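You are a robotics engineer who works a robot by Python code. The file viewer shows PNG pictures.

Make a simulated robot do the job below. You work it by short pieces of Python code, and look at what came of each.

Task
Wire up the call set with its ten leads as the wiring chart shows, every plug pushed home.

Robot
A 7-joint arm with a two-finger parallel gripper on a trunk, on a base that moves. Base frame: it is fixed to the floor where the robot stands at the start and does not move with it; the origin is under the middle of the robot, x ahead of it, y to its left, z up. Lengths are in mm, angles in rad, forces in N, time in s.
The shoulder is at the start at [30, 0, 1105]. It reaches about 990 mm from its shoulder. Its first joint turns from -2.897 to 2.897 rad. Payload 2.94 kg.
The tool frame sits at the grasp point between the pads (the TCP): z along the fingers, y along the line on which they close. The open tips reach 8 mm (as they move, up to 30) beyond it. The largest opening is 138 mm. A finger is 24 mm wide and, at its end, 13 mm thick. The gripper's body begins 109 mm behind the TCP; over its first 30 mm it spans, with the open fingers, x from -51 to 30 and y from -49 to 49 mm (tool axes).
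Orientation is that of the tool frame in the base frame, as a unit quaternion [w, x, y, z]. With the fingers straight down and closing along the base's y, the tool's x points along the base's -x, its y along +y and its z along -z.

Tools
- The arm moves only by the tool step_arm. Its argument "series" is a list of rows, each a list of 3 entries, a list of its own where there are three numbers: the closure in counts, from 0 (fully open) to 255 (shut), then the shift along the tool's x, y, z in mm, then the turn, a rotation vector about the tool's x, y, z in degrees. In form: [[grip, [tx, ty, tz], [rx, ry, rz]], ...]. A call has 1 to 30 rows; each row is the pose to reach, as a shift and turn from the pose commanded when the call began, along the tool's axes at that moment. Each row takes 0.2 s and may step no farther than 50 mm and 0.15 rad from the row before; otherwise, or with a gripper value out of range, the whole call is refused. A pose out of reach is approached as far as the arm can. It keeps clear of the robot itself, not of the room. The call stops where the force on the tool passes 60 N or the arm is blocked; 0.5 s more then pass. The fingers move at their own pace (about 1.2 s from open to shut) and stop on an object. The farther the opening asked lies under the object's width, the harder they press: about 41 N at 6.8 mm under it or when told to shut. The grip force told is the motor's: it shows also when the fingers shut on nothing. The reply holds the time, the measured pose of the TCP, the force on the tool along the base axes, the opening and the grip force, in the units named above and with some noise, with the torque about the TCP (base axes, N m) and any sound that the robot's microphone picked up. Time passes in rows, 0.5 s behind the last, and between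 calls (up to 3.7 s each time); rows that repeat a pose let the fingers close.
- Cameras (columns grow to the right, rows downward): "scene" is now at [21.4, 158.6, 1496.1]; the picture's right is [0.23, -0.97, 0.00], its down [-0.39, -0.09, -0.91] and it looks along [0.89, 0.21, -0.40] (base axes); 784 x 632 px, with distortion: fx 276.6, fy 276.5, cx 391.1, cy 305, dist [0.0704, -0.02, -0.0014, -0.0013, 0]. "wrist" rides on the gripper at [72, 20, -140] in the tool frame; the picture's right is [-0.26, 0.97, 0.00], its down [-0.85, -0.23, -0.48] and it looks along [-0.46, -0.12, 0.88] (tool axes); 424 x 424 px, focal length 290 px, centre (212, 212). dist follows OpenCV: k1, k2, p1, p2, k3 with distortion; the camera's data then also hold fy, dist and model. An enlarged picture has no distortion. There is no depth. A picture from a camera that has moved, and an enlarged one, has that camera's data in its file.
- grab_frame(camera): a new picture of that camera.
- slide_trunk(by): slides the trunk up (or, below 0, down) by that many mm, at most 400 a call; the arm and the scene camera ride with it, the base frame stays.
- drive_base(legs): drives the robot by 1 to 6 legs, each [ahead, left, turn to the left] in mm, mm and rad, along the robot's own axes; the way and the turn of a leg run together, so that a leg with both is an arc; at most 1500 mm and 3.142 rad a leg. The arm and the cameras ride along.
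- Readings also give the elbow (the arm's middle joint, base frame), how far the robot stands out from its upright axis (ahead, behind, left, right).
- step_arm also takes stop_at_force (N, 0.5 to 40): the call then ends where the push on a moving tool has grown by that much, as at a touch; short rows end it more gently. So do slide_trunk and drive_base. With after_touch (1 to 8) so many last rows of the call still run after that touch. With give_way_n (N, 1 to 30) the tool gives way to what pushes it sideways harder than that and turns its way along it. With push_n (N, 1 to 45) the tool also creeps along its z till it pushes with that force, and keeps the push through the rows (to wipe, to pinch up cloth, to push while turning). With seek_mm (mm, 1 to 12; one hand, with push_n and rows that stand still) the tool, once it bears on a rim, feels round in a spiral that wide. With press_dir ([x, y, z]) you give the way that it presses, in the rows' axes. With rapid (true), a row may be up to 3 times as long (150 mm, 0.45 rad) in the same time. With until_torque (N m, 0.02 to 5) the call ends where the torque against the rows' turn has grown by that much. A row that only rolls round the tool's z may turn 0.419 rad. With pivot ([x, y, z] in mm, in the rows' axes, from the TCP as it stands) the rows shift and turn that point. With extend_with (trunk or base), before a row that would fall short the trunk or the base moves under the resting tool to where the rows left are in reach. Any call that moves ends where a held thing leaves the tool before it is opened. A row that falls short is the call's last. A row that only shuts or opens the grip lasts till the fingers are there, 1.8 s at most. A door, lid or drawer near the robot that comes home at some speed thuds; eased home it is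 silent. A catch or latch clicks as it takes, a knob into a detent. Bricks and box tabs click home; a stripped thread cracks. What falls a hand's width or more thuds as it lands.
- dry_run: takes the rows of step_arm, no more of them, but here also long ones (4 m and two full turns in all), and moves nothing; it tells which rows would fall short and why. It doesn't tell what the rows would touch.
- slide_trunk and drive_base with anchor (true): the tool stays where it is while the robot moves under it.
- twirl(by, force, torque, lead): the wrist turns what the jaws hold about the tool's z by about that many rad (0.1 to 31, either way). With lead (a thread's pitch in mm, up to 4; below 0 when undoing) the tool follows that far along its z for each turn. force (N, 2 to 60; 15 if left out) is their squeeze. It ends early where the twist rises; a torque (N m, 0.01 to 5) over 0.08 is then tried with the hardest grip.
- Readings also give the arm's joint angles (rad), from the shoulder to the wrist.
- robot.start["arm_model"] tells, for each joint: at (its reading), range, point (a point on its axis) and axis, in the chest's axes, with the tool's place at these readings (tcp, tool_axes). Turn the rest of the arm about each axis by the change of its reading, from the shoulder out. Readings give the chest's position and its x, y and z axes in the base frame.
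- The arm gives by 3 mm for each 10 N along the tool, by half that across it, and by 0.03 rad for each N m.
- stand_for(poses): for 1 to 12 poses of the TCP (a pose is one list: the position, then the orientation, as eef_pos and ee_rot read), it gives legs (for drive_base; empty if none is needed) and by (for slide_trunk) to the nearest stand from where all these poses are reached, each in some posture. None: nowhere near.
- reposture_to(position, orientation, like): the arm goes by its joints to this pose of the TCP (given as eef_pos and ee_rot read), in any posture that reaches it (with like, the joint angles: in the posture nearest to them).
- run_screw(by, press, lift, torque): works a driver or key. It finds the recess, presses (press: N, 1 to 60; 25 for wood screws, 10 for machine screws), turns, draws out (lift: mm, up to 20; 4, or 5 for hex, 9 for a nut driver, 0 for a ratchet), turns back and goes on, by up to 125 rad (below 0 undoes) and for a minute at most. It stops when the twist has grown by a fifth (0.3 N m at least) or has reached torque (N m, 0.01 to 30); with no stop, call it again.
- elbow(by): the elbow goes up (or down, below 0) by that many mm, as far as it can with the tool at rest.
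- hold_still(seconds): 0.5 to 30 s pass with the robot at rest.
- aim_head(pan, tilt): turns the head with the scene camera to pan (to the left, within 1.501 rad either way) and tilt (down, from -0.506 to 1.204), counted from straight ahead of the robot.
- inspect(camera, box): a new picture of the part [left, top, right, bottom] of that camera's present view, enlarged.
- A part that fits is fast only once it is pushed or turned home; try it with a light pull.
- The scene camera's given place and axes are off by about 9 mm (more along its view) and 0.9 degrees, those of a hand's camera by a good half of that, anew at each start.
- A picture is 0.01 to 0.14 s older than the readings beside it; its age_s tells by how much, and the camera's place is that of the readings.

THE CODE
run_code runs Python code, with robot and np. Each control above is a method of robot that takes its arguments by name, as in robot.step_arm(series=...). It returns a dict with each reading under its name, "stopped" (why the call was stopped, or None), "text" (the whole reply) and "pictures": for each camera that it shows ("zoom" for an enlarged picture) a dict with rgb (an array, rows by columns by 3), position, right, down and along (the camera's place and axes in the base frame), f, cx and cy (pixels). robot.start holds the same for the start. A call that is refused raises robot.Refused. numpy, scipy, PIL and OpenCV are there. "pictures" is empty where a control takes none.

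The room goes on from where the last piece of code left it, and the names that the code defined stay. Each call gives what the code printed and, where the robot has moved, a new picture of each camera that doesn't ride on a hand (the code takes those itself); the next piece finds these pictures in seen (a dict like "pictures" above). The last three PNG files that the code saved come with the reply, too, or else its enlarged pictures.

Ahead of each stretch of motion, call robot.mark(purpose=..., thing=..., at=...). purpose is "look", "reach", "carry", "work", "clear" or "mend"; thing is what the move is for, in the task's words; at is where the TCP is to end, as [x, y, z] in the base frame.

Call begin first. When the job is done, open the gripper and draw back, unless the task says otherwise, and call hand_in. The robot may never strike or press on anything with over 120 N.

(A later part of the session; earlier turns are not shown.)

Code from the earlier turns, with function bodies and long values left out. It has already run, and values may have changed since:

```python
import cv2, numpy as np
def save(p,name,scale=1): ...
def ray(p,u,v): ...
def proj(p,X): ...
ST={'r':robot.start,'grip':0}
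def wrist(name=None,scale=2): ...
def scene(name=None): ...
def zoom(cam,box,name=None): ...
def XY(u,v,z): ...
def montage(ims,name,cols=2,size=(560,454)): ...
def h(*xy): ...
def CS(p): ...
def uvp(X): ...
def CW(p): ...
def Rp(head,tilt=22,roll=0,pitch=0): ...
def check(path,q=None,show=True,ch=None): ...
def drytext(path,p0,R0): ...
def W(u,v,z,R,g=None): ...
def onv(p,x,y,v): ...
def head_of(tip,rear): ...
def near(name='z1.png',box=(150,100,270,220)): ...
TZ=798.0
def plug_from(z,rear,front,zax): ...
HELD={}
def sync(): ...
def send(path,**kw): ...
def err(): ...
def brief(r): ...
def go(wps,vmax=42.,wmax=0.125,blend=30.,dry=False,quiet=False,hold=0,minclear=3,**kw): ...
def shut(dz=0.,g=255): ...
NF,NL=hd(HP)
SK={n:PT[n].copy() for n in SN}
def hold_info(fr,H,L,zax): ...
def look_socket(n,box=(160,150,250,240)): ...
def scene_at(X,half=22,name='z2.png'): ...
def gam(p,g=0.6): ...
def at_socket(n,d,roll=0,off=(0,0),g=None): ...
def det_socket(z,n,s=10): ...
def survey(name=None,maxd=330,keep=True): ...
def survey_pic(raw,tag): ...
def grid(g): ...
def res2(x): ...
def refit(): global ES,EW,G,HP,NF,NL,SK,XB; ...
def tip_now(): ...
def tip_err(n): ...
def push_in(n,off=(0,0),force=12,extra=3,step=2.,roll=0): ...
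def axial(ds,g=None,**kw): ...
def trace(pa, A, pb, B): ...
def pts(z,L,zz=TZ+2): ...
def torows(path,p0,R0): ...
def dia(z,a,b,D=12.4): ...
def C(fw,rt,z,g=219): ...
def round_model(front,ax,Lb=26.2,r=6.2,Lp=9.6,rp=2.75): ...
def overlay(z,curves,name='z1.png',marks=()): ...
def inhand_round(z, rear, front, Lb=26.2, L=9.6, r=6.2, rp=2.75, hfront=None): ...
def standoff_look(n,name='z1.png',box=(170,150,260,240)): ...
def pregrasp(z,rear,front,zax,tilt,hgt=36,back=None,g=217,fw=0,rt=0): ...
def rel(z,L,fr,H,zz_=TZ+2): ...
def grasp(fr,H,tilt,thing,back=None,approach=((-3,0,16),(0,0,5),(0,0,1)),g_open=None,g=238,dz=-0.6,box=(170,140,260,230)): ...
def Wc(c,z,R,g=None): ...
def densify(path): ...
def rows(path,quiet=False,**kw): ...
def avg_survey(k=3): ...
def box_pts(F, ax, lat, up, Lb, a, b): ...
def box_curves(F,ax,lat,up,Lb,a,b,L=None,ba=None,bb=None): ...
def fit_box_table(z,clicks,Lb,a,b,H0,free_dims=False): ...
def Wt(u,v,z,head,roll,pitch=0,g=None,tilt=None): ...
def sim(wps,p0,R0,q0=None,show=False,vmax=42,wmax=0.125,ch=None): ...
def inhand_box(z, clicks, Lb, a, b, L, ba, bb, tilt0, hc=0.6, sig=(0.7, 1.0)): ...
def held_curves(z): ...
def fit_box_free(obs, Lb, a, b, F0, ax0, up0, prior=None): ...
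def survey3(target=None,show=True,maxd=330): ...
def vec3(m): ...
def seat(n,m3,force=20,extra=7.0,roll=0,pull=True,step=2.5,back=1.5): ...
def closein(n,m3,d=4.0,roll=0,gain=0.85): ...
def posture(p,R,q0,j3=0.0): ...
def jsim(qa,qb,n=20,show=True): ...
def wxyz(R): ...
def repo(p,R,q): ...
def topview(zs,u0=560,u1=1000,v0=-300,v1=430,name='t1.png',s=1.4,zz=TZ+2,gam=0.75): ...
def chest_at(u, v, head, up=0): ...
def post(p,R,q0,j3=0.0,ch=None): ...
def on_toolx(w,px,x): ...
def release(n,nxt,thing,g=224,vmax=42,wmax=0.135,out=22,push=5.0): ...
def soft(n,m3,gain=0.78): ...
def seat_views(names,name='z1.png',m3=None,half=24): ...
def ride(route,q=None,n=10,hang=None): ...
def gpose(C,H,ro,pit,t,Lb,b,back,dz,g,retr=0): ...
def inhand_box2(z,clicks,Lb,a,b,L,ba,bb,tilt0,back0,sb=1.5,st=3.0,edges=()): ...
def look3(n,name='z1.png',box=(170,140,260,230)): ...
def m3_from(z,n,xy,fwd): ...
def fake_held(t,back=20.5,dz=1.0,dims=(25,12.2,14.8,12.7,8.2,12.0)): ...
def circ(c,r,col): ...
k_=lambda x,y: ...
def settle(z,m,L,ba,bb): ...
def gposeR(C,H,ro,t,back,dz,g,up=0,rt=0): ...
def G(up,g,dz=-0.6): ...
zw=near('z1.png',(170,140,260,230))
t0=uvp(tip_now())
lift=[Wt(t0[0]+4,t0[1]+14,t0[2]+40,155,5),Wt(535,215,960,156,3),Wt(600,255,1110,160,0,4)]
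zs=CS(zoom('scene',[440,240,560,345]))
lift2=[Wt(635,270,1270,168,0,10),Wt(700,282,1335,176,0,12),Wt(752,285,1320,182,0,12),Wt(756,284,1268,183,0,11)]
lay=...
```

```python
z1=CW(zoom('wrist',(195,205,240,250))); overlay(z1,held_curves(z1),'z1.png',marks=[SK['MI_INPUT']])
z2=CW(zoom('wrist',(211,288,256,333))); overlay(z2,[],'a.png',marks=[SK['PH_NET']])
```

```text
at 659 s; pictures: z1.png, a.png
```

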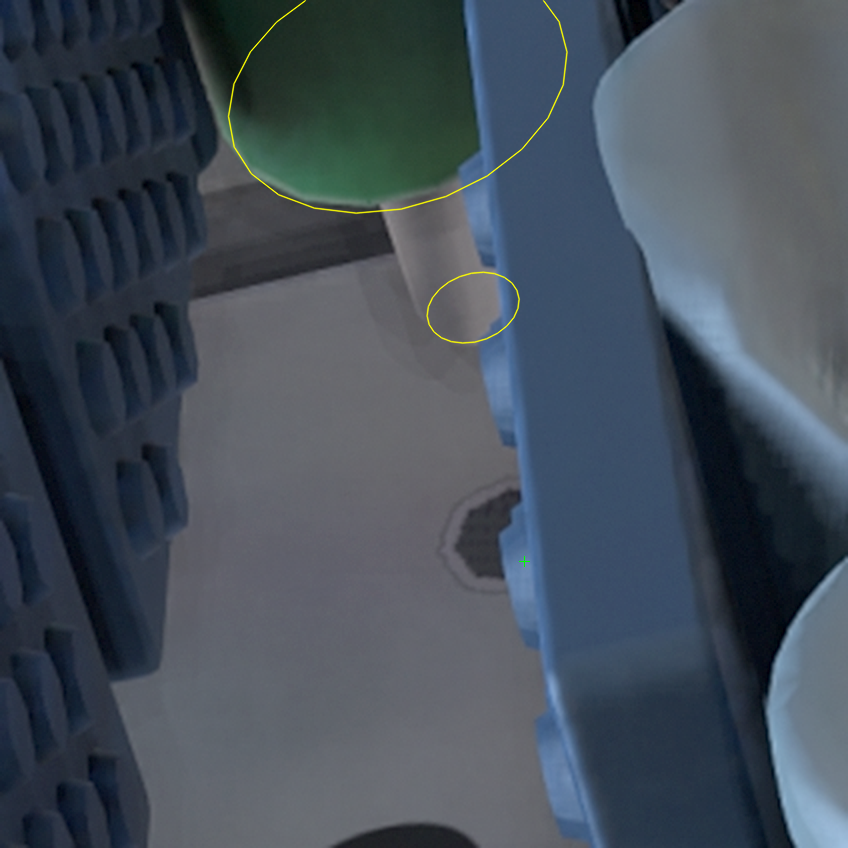

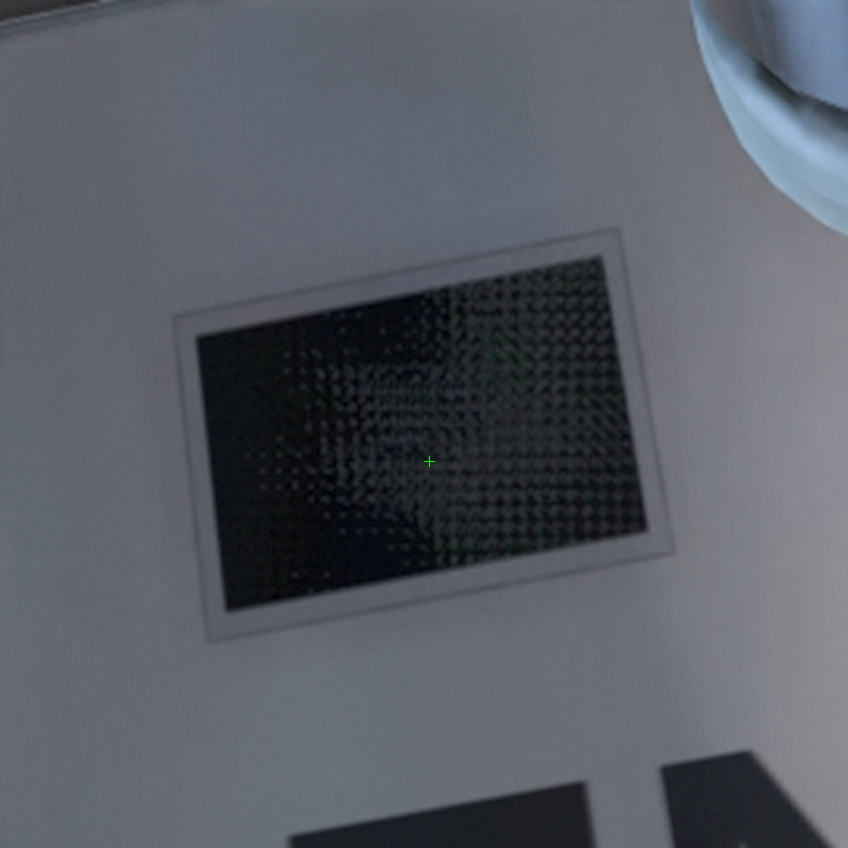

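```python
def m3_tri(obs,wf=0.01):
    A=np.outer(NF,NF)*wf; b=np.zeros(3); Ms=[]
    for z_,n,xy in obs:
        o,d=ray(z_,*h(*xy)); d=d/np.linalg.norm(d); M=np.eye(3)-np.outer(d,d); A=A+M; b+=M@(o-SK[n]); Ms.append((n,M,o))
    dl=np.linalg.solve(A,b); print({n:round(float(np.linalg.norm(M@(SK[n]+dl-o))),2) for n,M,o in Ms}); return np.array([dl@NF,dl@NL,dl[2]])
m3=m3_tri([(z1,'MI_INPUT',(510,532)),(z2,'PH_NET',(418,431))]); HELD['tip']=HELD['tip']+[0,-0.3,0]; print(m3.round(2),(tip_err('MI_INPUT')-m3).round(2))
z,m3n=closein('MI_INPUT',m3,d=4.5,gain=0.78)
z1=CW(zoom('wrist',(195,200,240,245))); overlay(z1,held_curves(z1),'z1.png',marks=[SK['MI_INPUT']+vec3(m3)])
u_,v_=proj(CW(wrist()),SK['PH_NET']); z2=CW(zoom('wrist',(u_-22,v_-22,u_+23,v_+23))); overlay(z2,[],'a.png',marks=[SK['PH_NET']+vec3(m3)])
```

```text
{'MI_INPUT': 0.1, 'PH_NET': 0.09}
[-1.23 -0.12 -0.44] [-9.93  0.99 -0.7 ]
panel offset fwd,left,up [-0.    0.05 -0.2 ] {'PH_NET': 0.0}
tip vs socket [-4.83  0.08  0.84]
at 660 s; pictures: scene, z1.png, a.png
```

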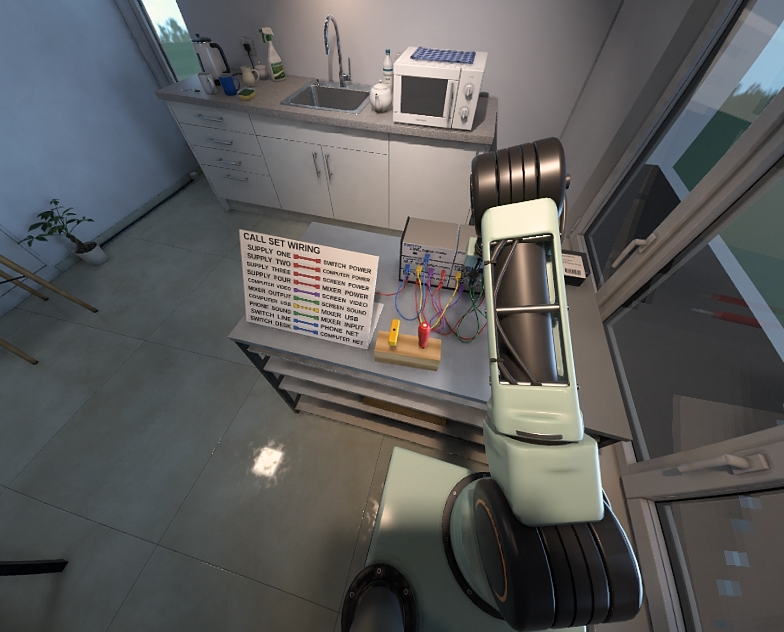

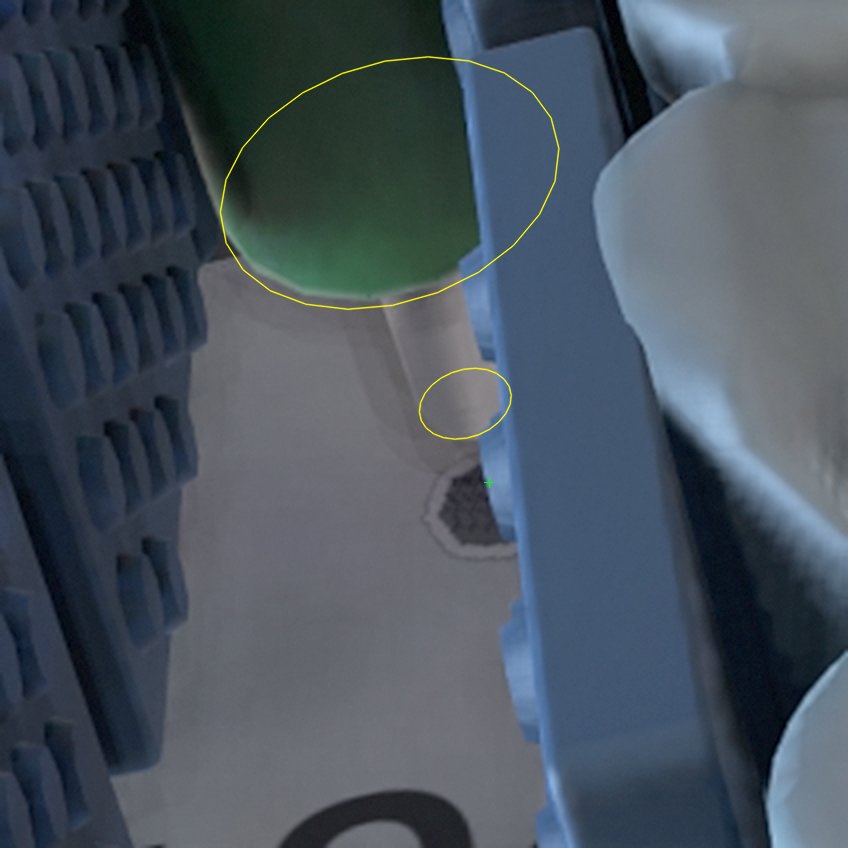

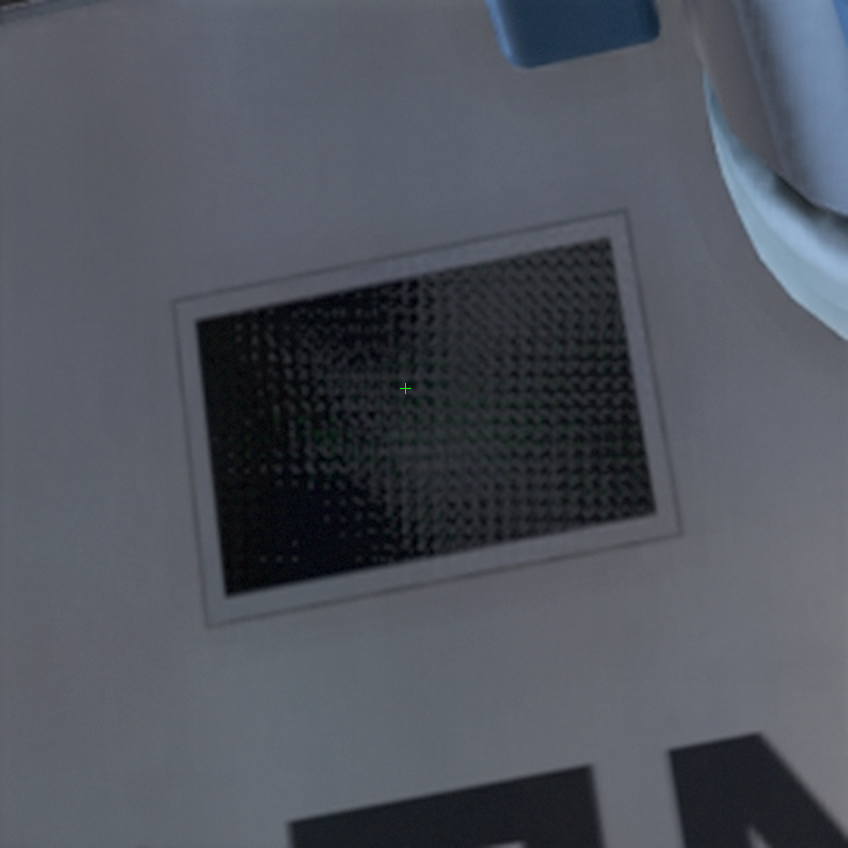

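```python
m3=m3_tri([(z1,'MI_INPUT',(494,499)),(z2,'PH_NET',(421,414))]); e=tip_err('MI_INPUT')-m3; print(m3.round(2),e.round(2))
assert np.abs(e[1:]).max()<1.3
ok=seat('MI_INPUT',soft('MI_INPUT',m3,0.7),force=20,back=1.5)
z=CW(zoom('wrist',(170,140,260,230))); overlay(z,held_curves(z),'z1.png')
s=scene()
```

```text
{'MI_INPUT': 0.14, 'PH_NET': 0.14}
[-1.04  0.09  0.35] [-3.79  0.04  0.29]
t 663.2 F uvz [10.8  0.1  1.4] T [0.09, -0.23, 0.03] open 12.4 gf 15.9 J [-0.326, 1.002, -0.394, 1.368, 0.562, 0.593, -0.332] stopped None
   >> heard: snap
pushed: tip [16.41 -0.13 -1.81] SNAP
t 664.1 F uvz [-6.3  0.6 -2.5] T [-0.04, 0.06, 0.04] open 12.4 gf 15.3 J [-0.326, 0.983, -0.384, 1.408, 0.571, 0.55, -0.347] stopped None
pulled: tip [16.29 -1.6   0.09] force along 6.2
at 664 s; pictures: scene, z1.png
```

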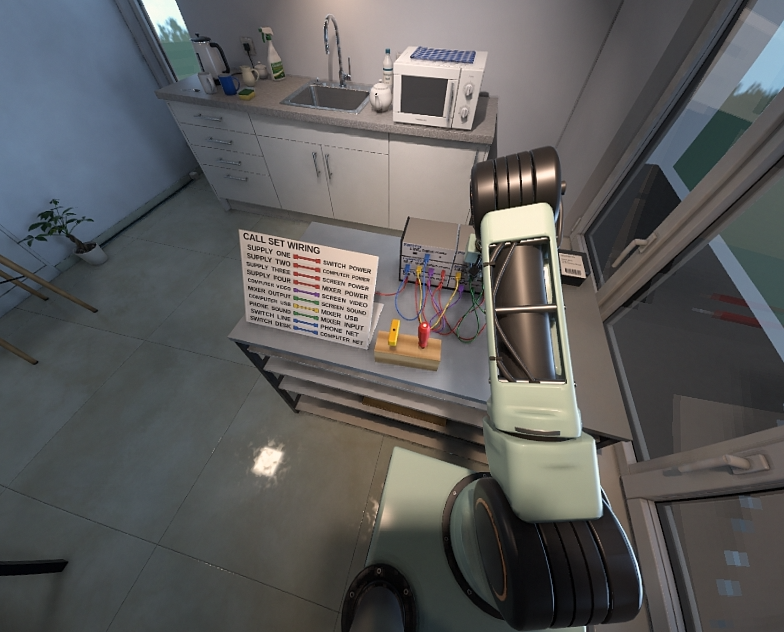

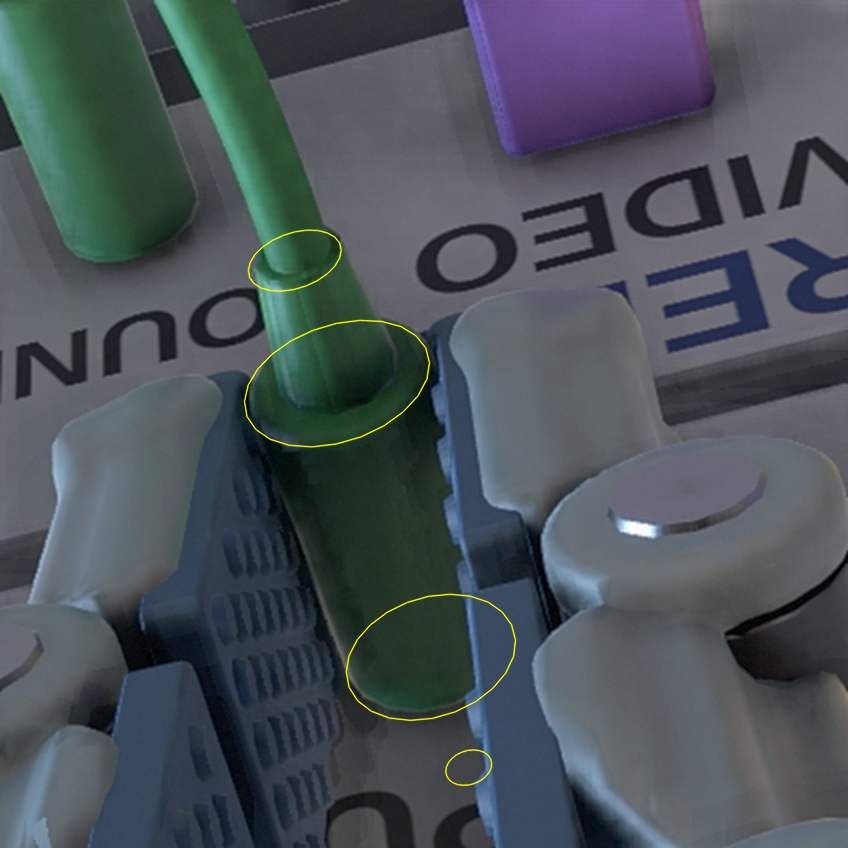

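```python
nxt=[W(650,-28,965,Rp(180,15),222),W(710,90,985,Rp(140,10),219),W(780,215,950,Rp(90,10),217),W(812,255,TZ+100,Rp(62,15),217)]
pc,Rc=ST['cmd']; print(sim(nxt,pc-Rc.apply([0,0,22]),Rc))
r=release('MI_INPUT',nxt,'free end of the last green lead',g=224,push=7.5)
w=CW(wrist('b.png'))
zs=CS(zoom('scene',[430,235,550,345])); save(zs,'a.png')
```

```text
{'n': 20, 'lim': 0.9, 'dq': 0.1, 'tot': 3.6, 'em': 0.0, 'cl': {}, 'q': array([-0.31,  1.13, -0.99,  1.64,  0.81,  0.9 ,  1.17]), 'elbow': array([ 960.,  -55., 1362.])}
rows 25 clear {'stack': (3, 'finger', 0)} limit margin 0.90 ikerr 0.000 q end [-0.31  1.13 -0.99  1.64  0.81  0.9   1.17] elbow [ 959.6  -54.8 1362.2]
t 669.8 F uvz [-0.5 -0.4  0.4] T [-0.02, 0.03, 0.01] open 19.5 gf 0.1 J [-0.311, 1.134, -0.997, 1.63, 0.812, 0.913, 1.168] stopped None
(array([-1.6,  0.3, -1.8]), array([ 0.27,  0.04, -0.19]))
at 670 s; pictures: scene, b.png, a.png
```

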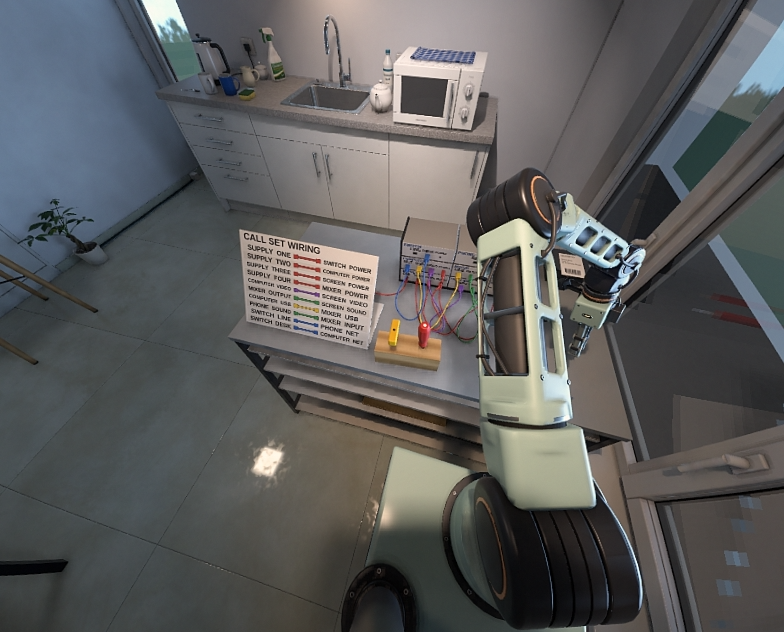

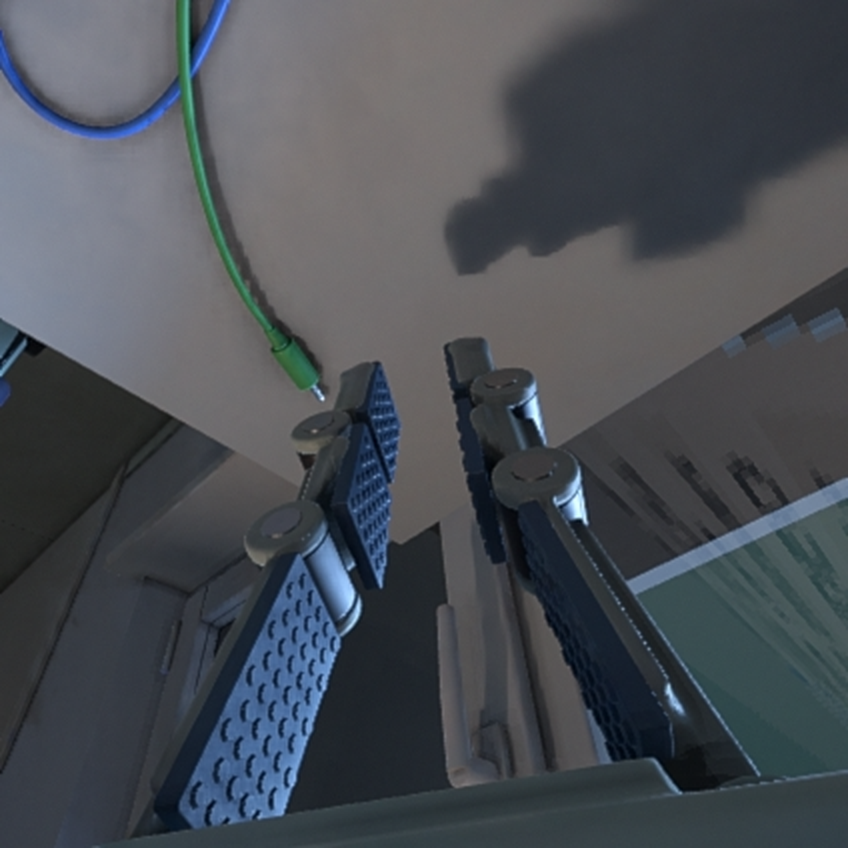

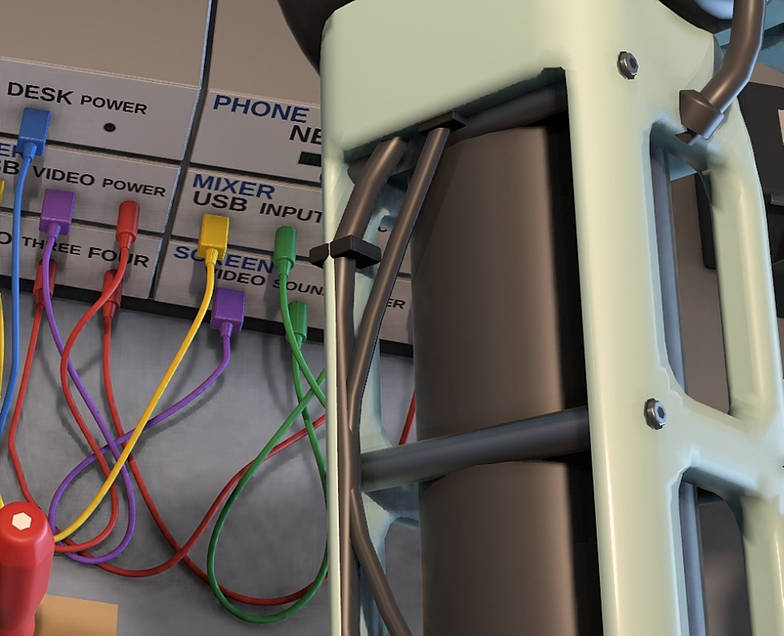

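```python
zg=near('z1.png',(122,155,174,207))
```

```text
at 670 s; pictures: z1.png
```

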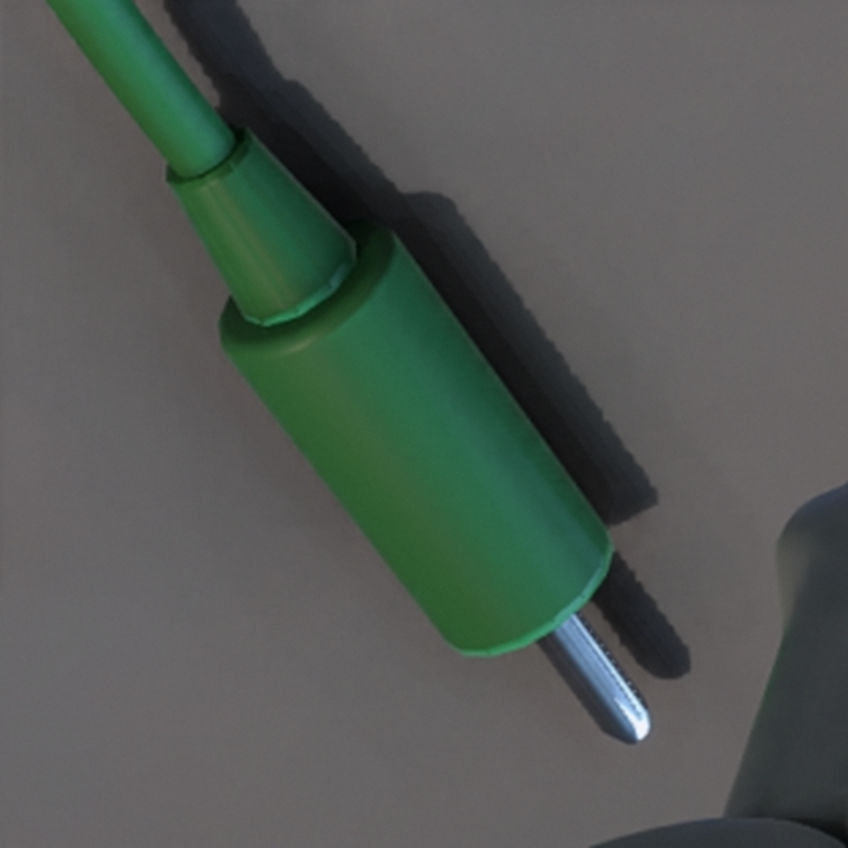

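```python
fr,H=plug_from(zg,(306,287),(531,591),TZ+6.2)
zw=grasp(fr,H,19,'free end of the last green lead',approach=((-3,0,22),(0,0,7),(0,0,1)),g_open=212)
```

```text
rear [894.5 258.4 804.2] front [902.9 283.  804.2] len 26.0 head 71.0
t 672.6 F uvz [-0.1  0.  -0.1] T [-0.01, 0.03, -0.02] open 12.4 gf 16.1 J [-0.274, 1.159, -0.777, 1.918, 0.946, 0.468, 0.869] stopped None
   >> mean force: [0.25, 0.23, 0.44]
corner [899.5 259.3 799.1] want [895.1 260.3 796.4] (array([ 2.9, -0.8,  1.2]), array([ 0.22, -0.11, -0.07]))
at 673 s; pictures: scene, z1.png
```

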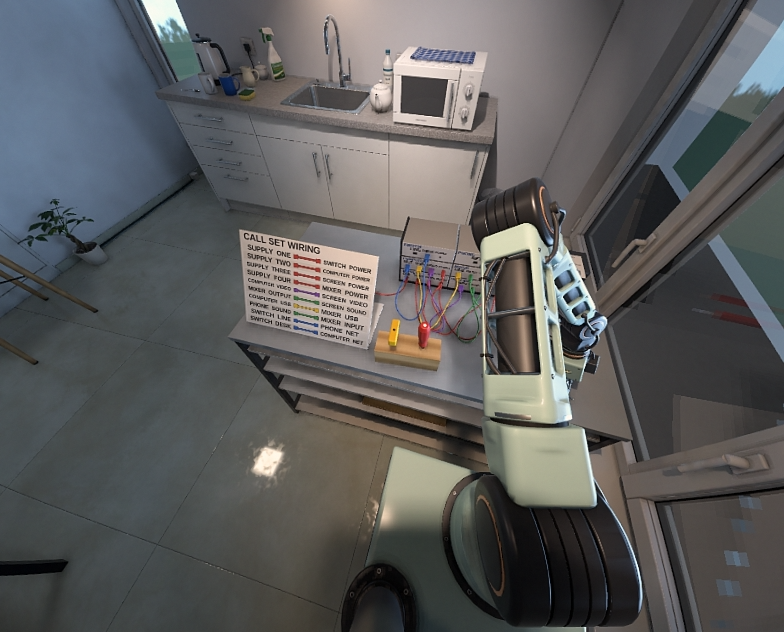

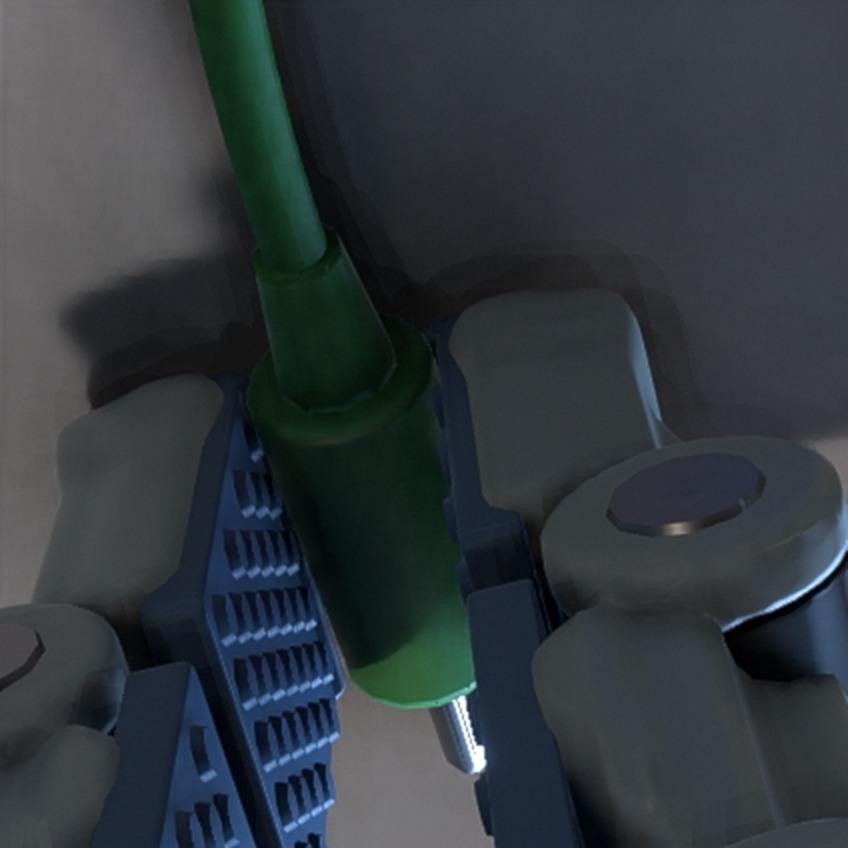

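```python
inhand_round(zw,(341,379),(425,648),Lb=25.7,L=14,rp=1.75,hfront=5.0); overlay(zw,held_curves(zw),'a.png')
sync(); t0=uvp(tip_now()); print(t0)
car=[Wt(t0[0]-14,t0[1]-20,t0[2]+60,76,0),Wt(810,170,1000,112,0),Wt(735,10,1075,160,0),Wt(670,-15,1030,180,0),at_socket('PH_SOUND',24,off=(3,20)),at_socket('PH_SOUND',9)]
o=sim(car,*ST['cmd']); print(o); assert o['lim']>0.1 and o['dq']<0.35
robot.mark(purpose='carry',thing='green plug to PHONE SOUND',at=list(car[-1][0]))
r=go(car,wmax=0.13,hold=2); print(err())
m3=survey3(); w=CW(wrist('b.png'))
z1=CW(zoom('wrist',(190,195,245,250))); overlay(z1,held_curves(z1),'z1.png',marks=[SK['PH_SOUND']+vec3(m3)]); print((tip_err('PH_SOUND')-m3).round(2))
```

```text
tool y -0.55 0.09
[-26.6369   0.      37.8299] tilt 18.1
[912.2 296.3 804.3]
{'n': 20, 'lim': 0.53, 'dq': 0.17, 'tot': 5.9, 'em': 0.0, 'cl': {}, 'q': array([-0.3 ,  0.83, -0.44,  1.54,  0.6 ,  0.58, -0.46]), 'elbow': array([1009.,  -51., 1444.])}
rows 22 clear {'stack': (33, 'finger', 19), 'table': (47, 'finger', 0)} limit margin 0.53 ikerr 0.000 q end [-0.3   0.83 -0.44  1.54  0.6   0.58 -0.46] elbow [1009.3  -51.  1444.6]
t 677.1 F uvz [ 0.4 -0.6 -0.5] T [0.01, 0.01, 0.02] open 12.4 gf 15.8 J [-0.304, 0.824, -0.438, 1.539, 0.611, 0.581, -0.468] stopped None
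   >> mean force: [-0.51, 0.17, -0.38]
(array([-0.5,  1. ,  0.8]), array([-0.26, -0.22,  0.34]))
panel offset fwd,left,up [ 0.   -0.15 -1.45] {'PH_NET': 0.0}
[-8.46 -0.87  2.43]
at 677 s; pictures: scene, a.png, b.png, z1.png
```

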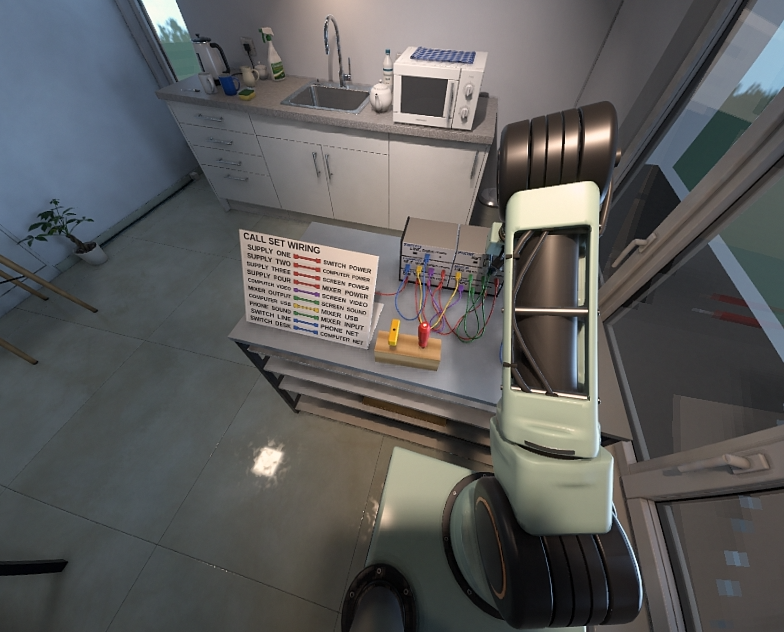

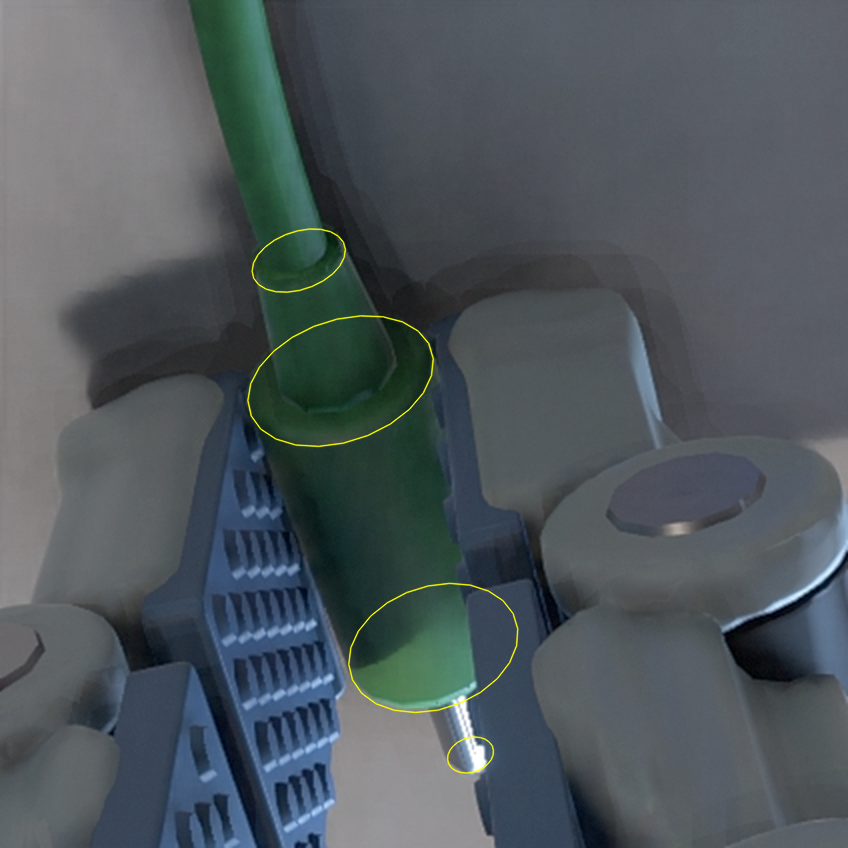

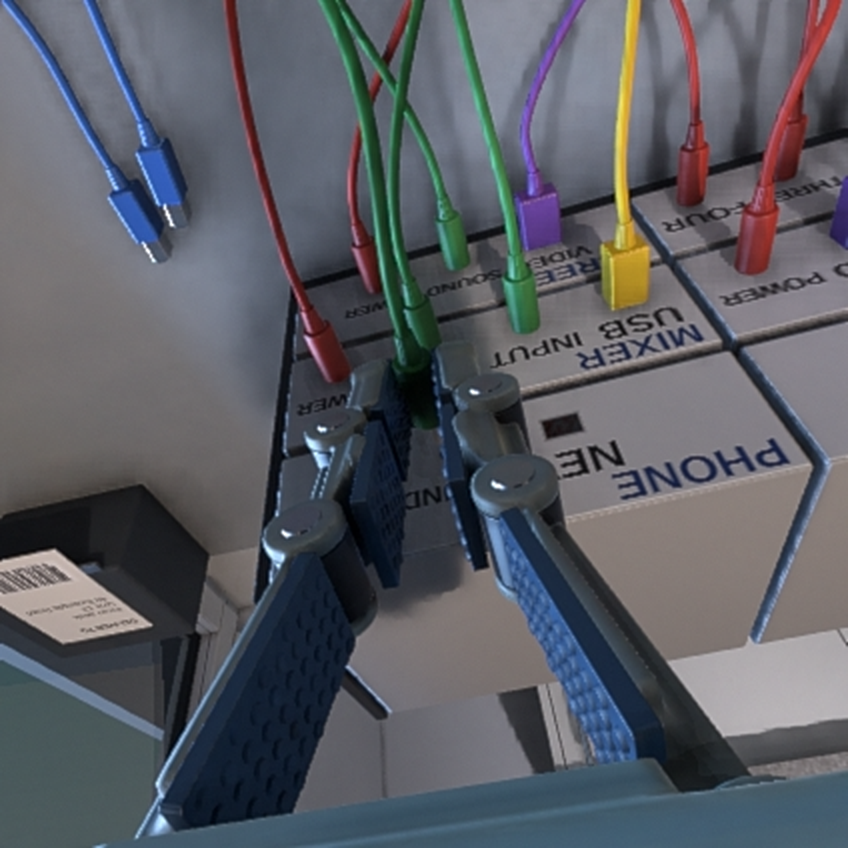

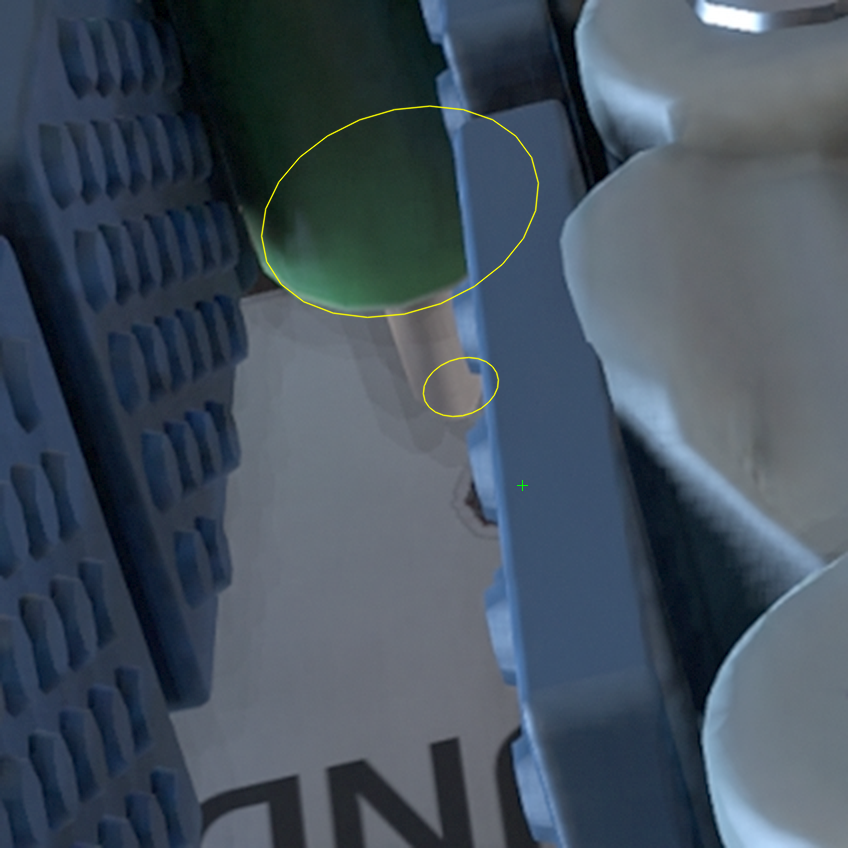

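```python
m3=m3_from(z1,'PH_SOUND',(511,487),-1.2); HELD['tip']=HELD['tip']+[0,-0.2,0]; print(m3.round(2),(tip_err('PH_SOUND')-m3).round(2))
z,m3n=closein('PH_SOUND',m3,d=4.0,gain=0.8)
z1=CW(zoom('wrist',(195,200,240,245))); overlay(z1,held_curves(z1),'z1.png',marks=[SK['PH_SOUND']+vec3(m3)])
```

```text
[-1.2  -0.55 -0.48] [-7.26 -0.67  1.46]
tip vs socket [-3.32  1.5  -0.75]
at 678 s; pictures: scene, z1.png
```

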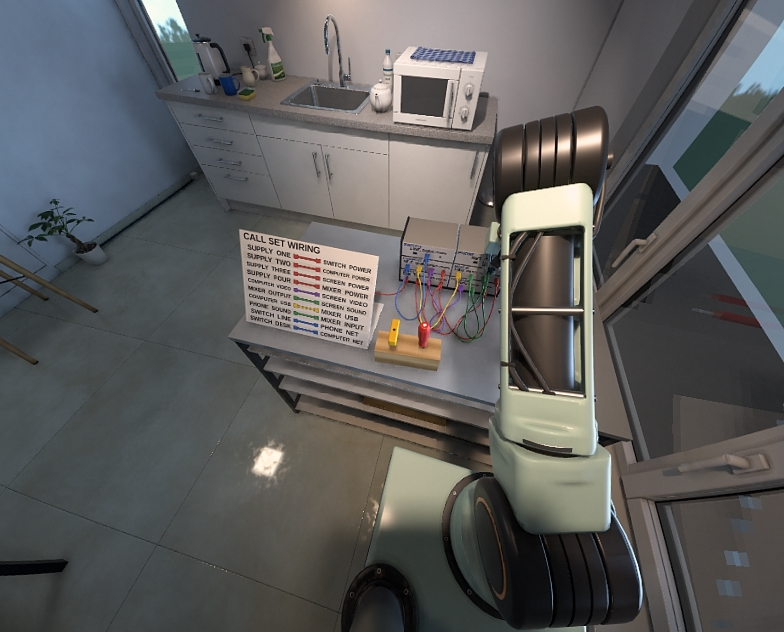

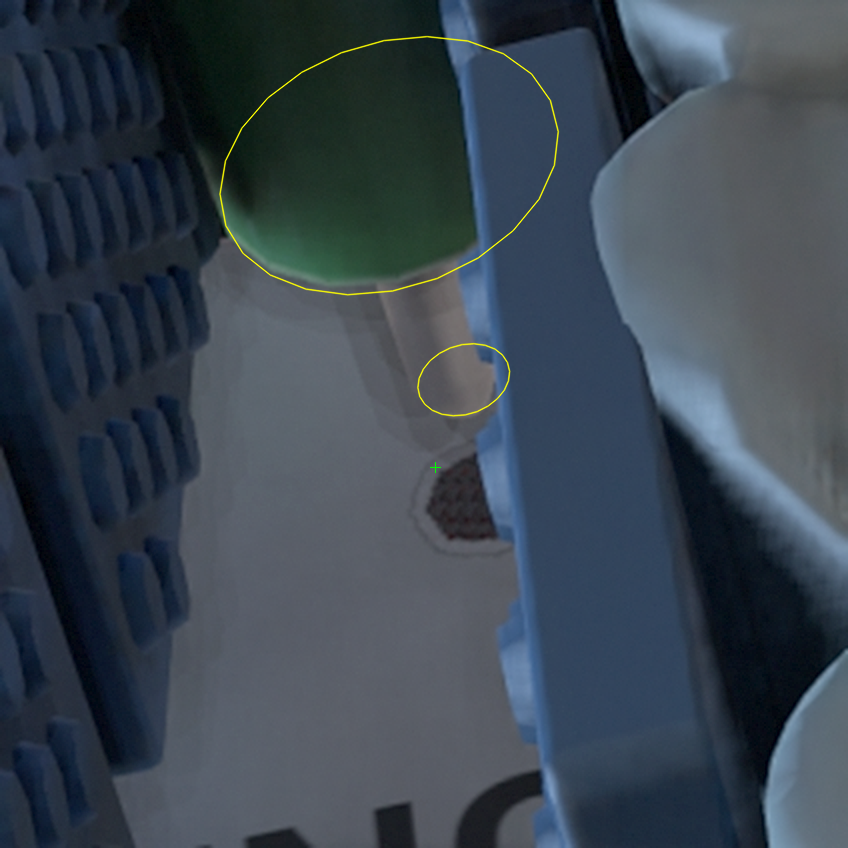

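```python
u_,v_=proj(CW(wrist()),SK['PH_NET']); z2=CW(zoom('wrist',(u_-22,v_-22,u_+23,v_+23))); overlay(z2,[],'a.png',marks=[SK['PH_NET']])
```

```text
at 678 s; pictures: a.png
```

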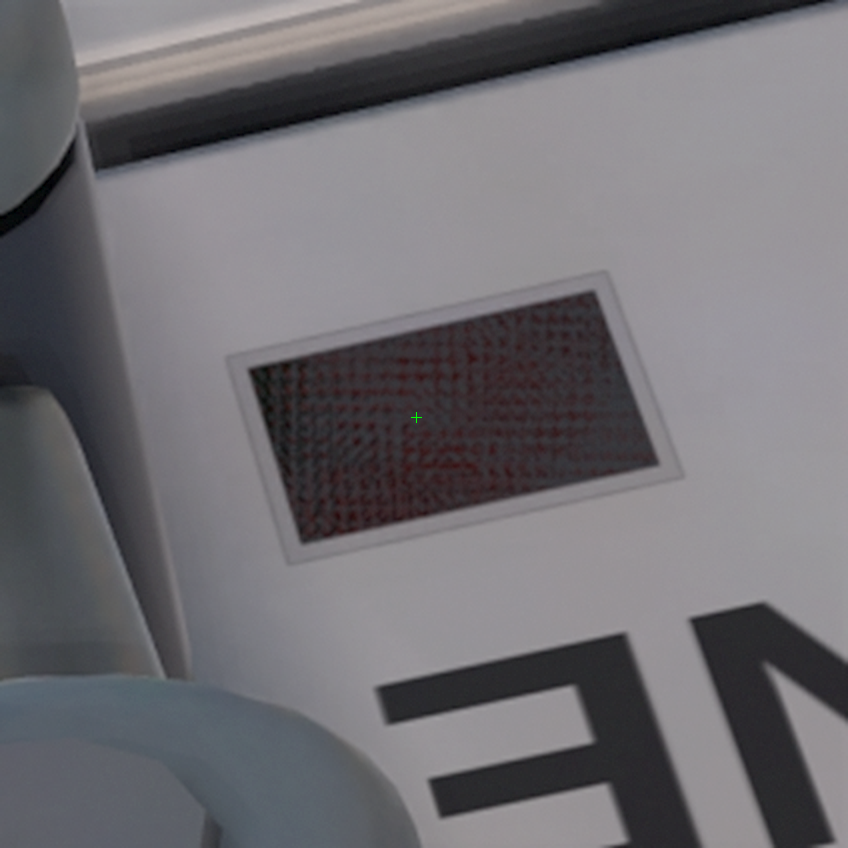

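```python
for wf in (0.0005,0.01):
    m3=m3_tri([(z1,'PH_SOUND',(481,495)),(z2,'PH_NET',(450.5,415))],wf); print(m3.round(2),(tip_err('PH_SOUND')-m3).round(2))
for f in (-1.2,0,1): mm=m3_from(z1,'PH_SOUND',(481,495),f); print(f,mm.round(2),(tip_err('PH_SOUND')-mm).round(2))
pc,Rc=ST['cmd']; e=pc+Rc.apply(HELD['tip'])-SK['PH_SOUND']; print('cmd',np.round([e@NF,e@NL,e[2]],2))
```

```text
{'PH_SOUND': 0.02, 'PH_NET': 0.02}
[-1.18  1.03  1.37] [-2.14  0.47 -2.12]
{'PH_SOUND': 0.04, 'PH_NET': 0.04}
[-0.95  1.03  1.16] [-2.37  0.47 -1.91]
-1.2 [-1.2   1.03  1.42] [-2.12  0.47 -2.17]
0 [0.   0.87 0.35] [-3.32  0.63 -1.1 ]
1 [ 1.    0.73 -0.53] [-4.32  0.77 -0.22]
cmd [-5.74  0.33 -1.17]
at 678 s; pictures: none, as the robot has not moved
```

```python
m3=m3_from(z1,'PH_SOUND',(481,495),-0.7); print((tip_err('PH_SOUND')-m3).round(2))
ok=seat('PH_SOUND',soft('PH_SOUND',m3,0.75),force=16,back=0.6)
z=CW(zoom('wrist',(170,140,260,230))); overlay(z,held_curves(z),'z1.png')
```

```text
[-2.62  0.54 -1.72]
t 680.7 F uvz [ 9.   0.6 -1.1] T [0.1, -0.2, 0.02] open 12.4 gf 16.1 J [-0.29, 0.89, -0.443, 1.412, 0.592, 0.653, -0.429] stopped None
   >> heard: snap
pushed: tip [17.01 -0.92 -2.51] SNAP
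t 681.6 F uvz [-6.1  0.3 -3.8] T [-0.02, 0.07, 0.01] open 12.4 gf 16.0 J [-0.29, 0.873, -0.435, 1.445, 0.599, 0.616, -0.445] stopped None
pulled: tip [16.83  0.23 -1.7 ] force along 6.0
at 682 s; pictures: scene, z1.png
```

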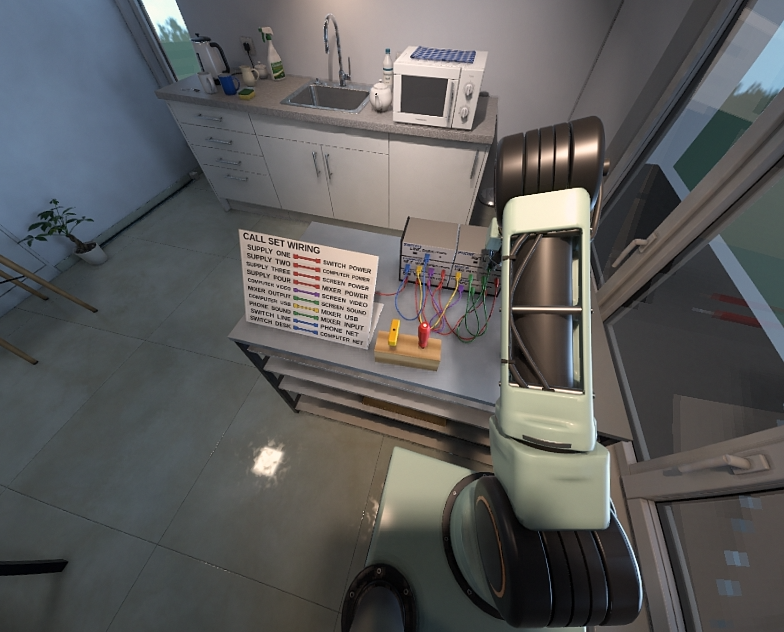

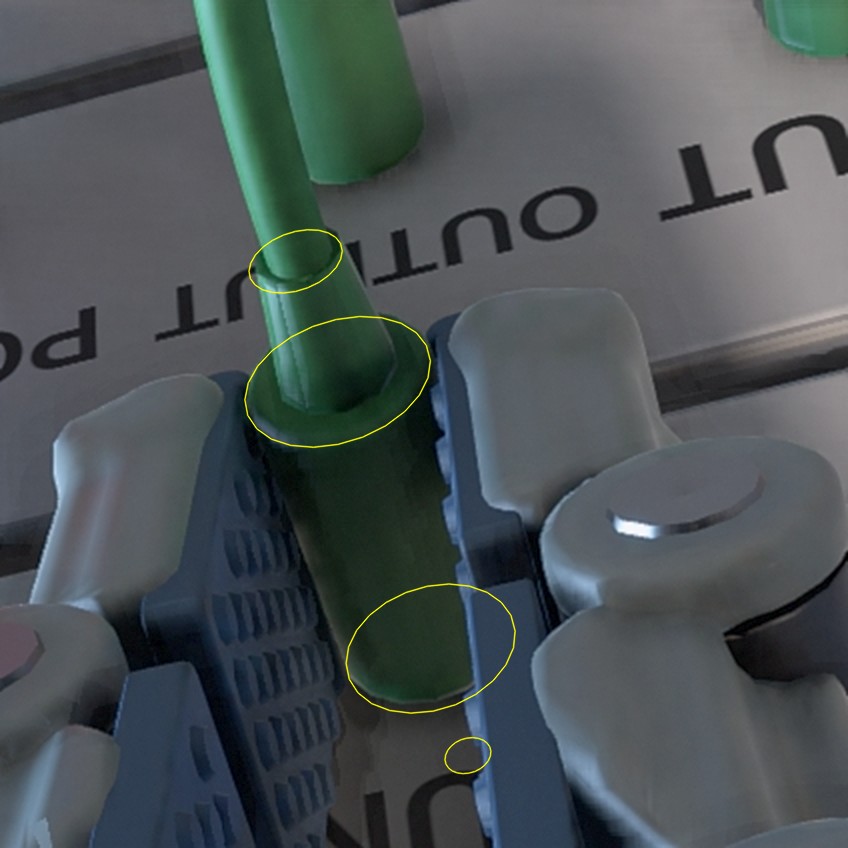

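```python
w=CW(wrist('b.png')); c_=proj(w,XY(655,125,806)); print(c_)
zL=CW(zoom('wrist',(max(0,c_[0]-42),max(0,c_[1]-42),max(0,c_[0]-42)+84,max(0,c_[1]-42)+84))); montage([zL],'z1.png',1,(848,848))
```

```text
[61.2985 74.1203]
at 682 s; pictures: b.png, z1.png
```

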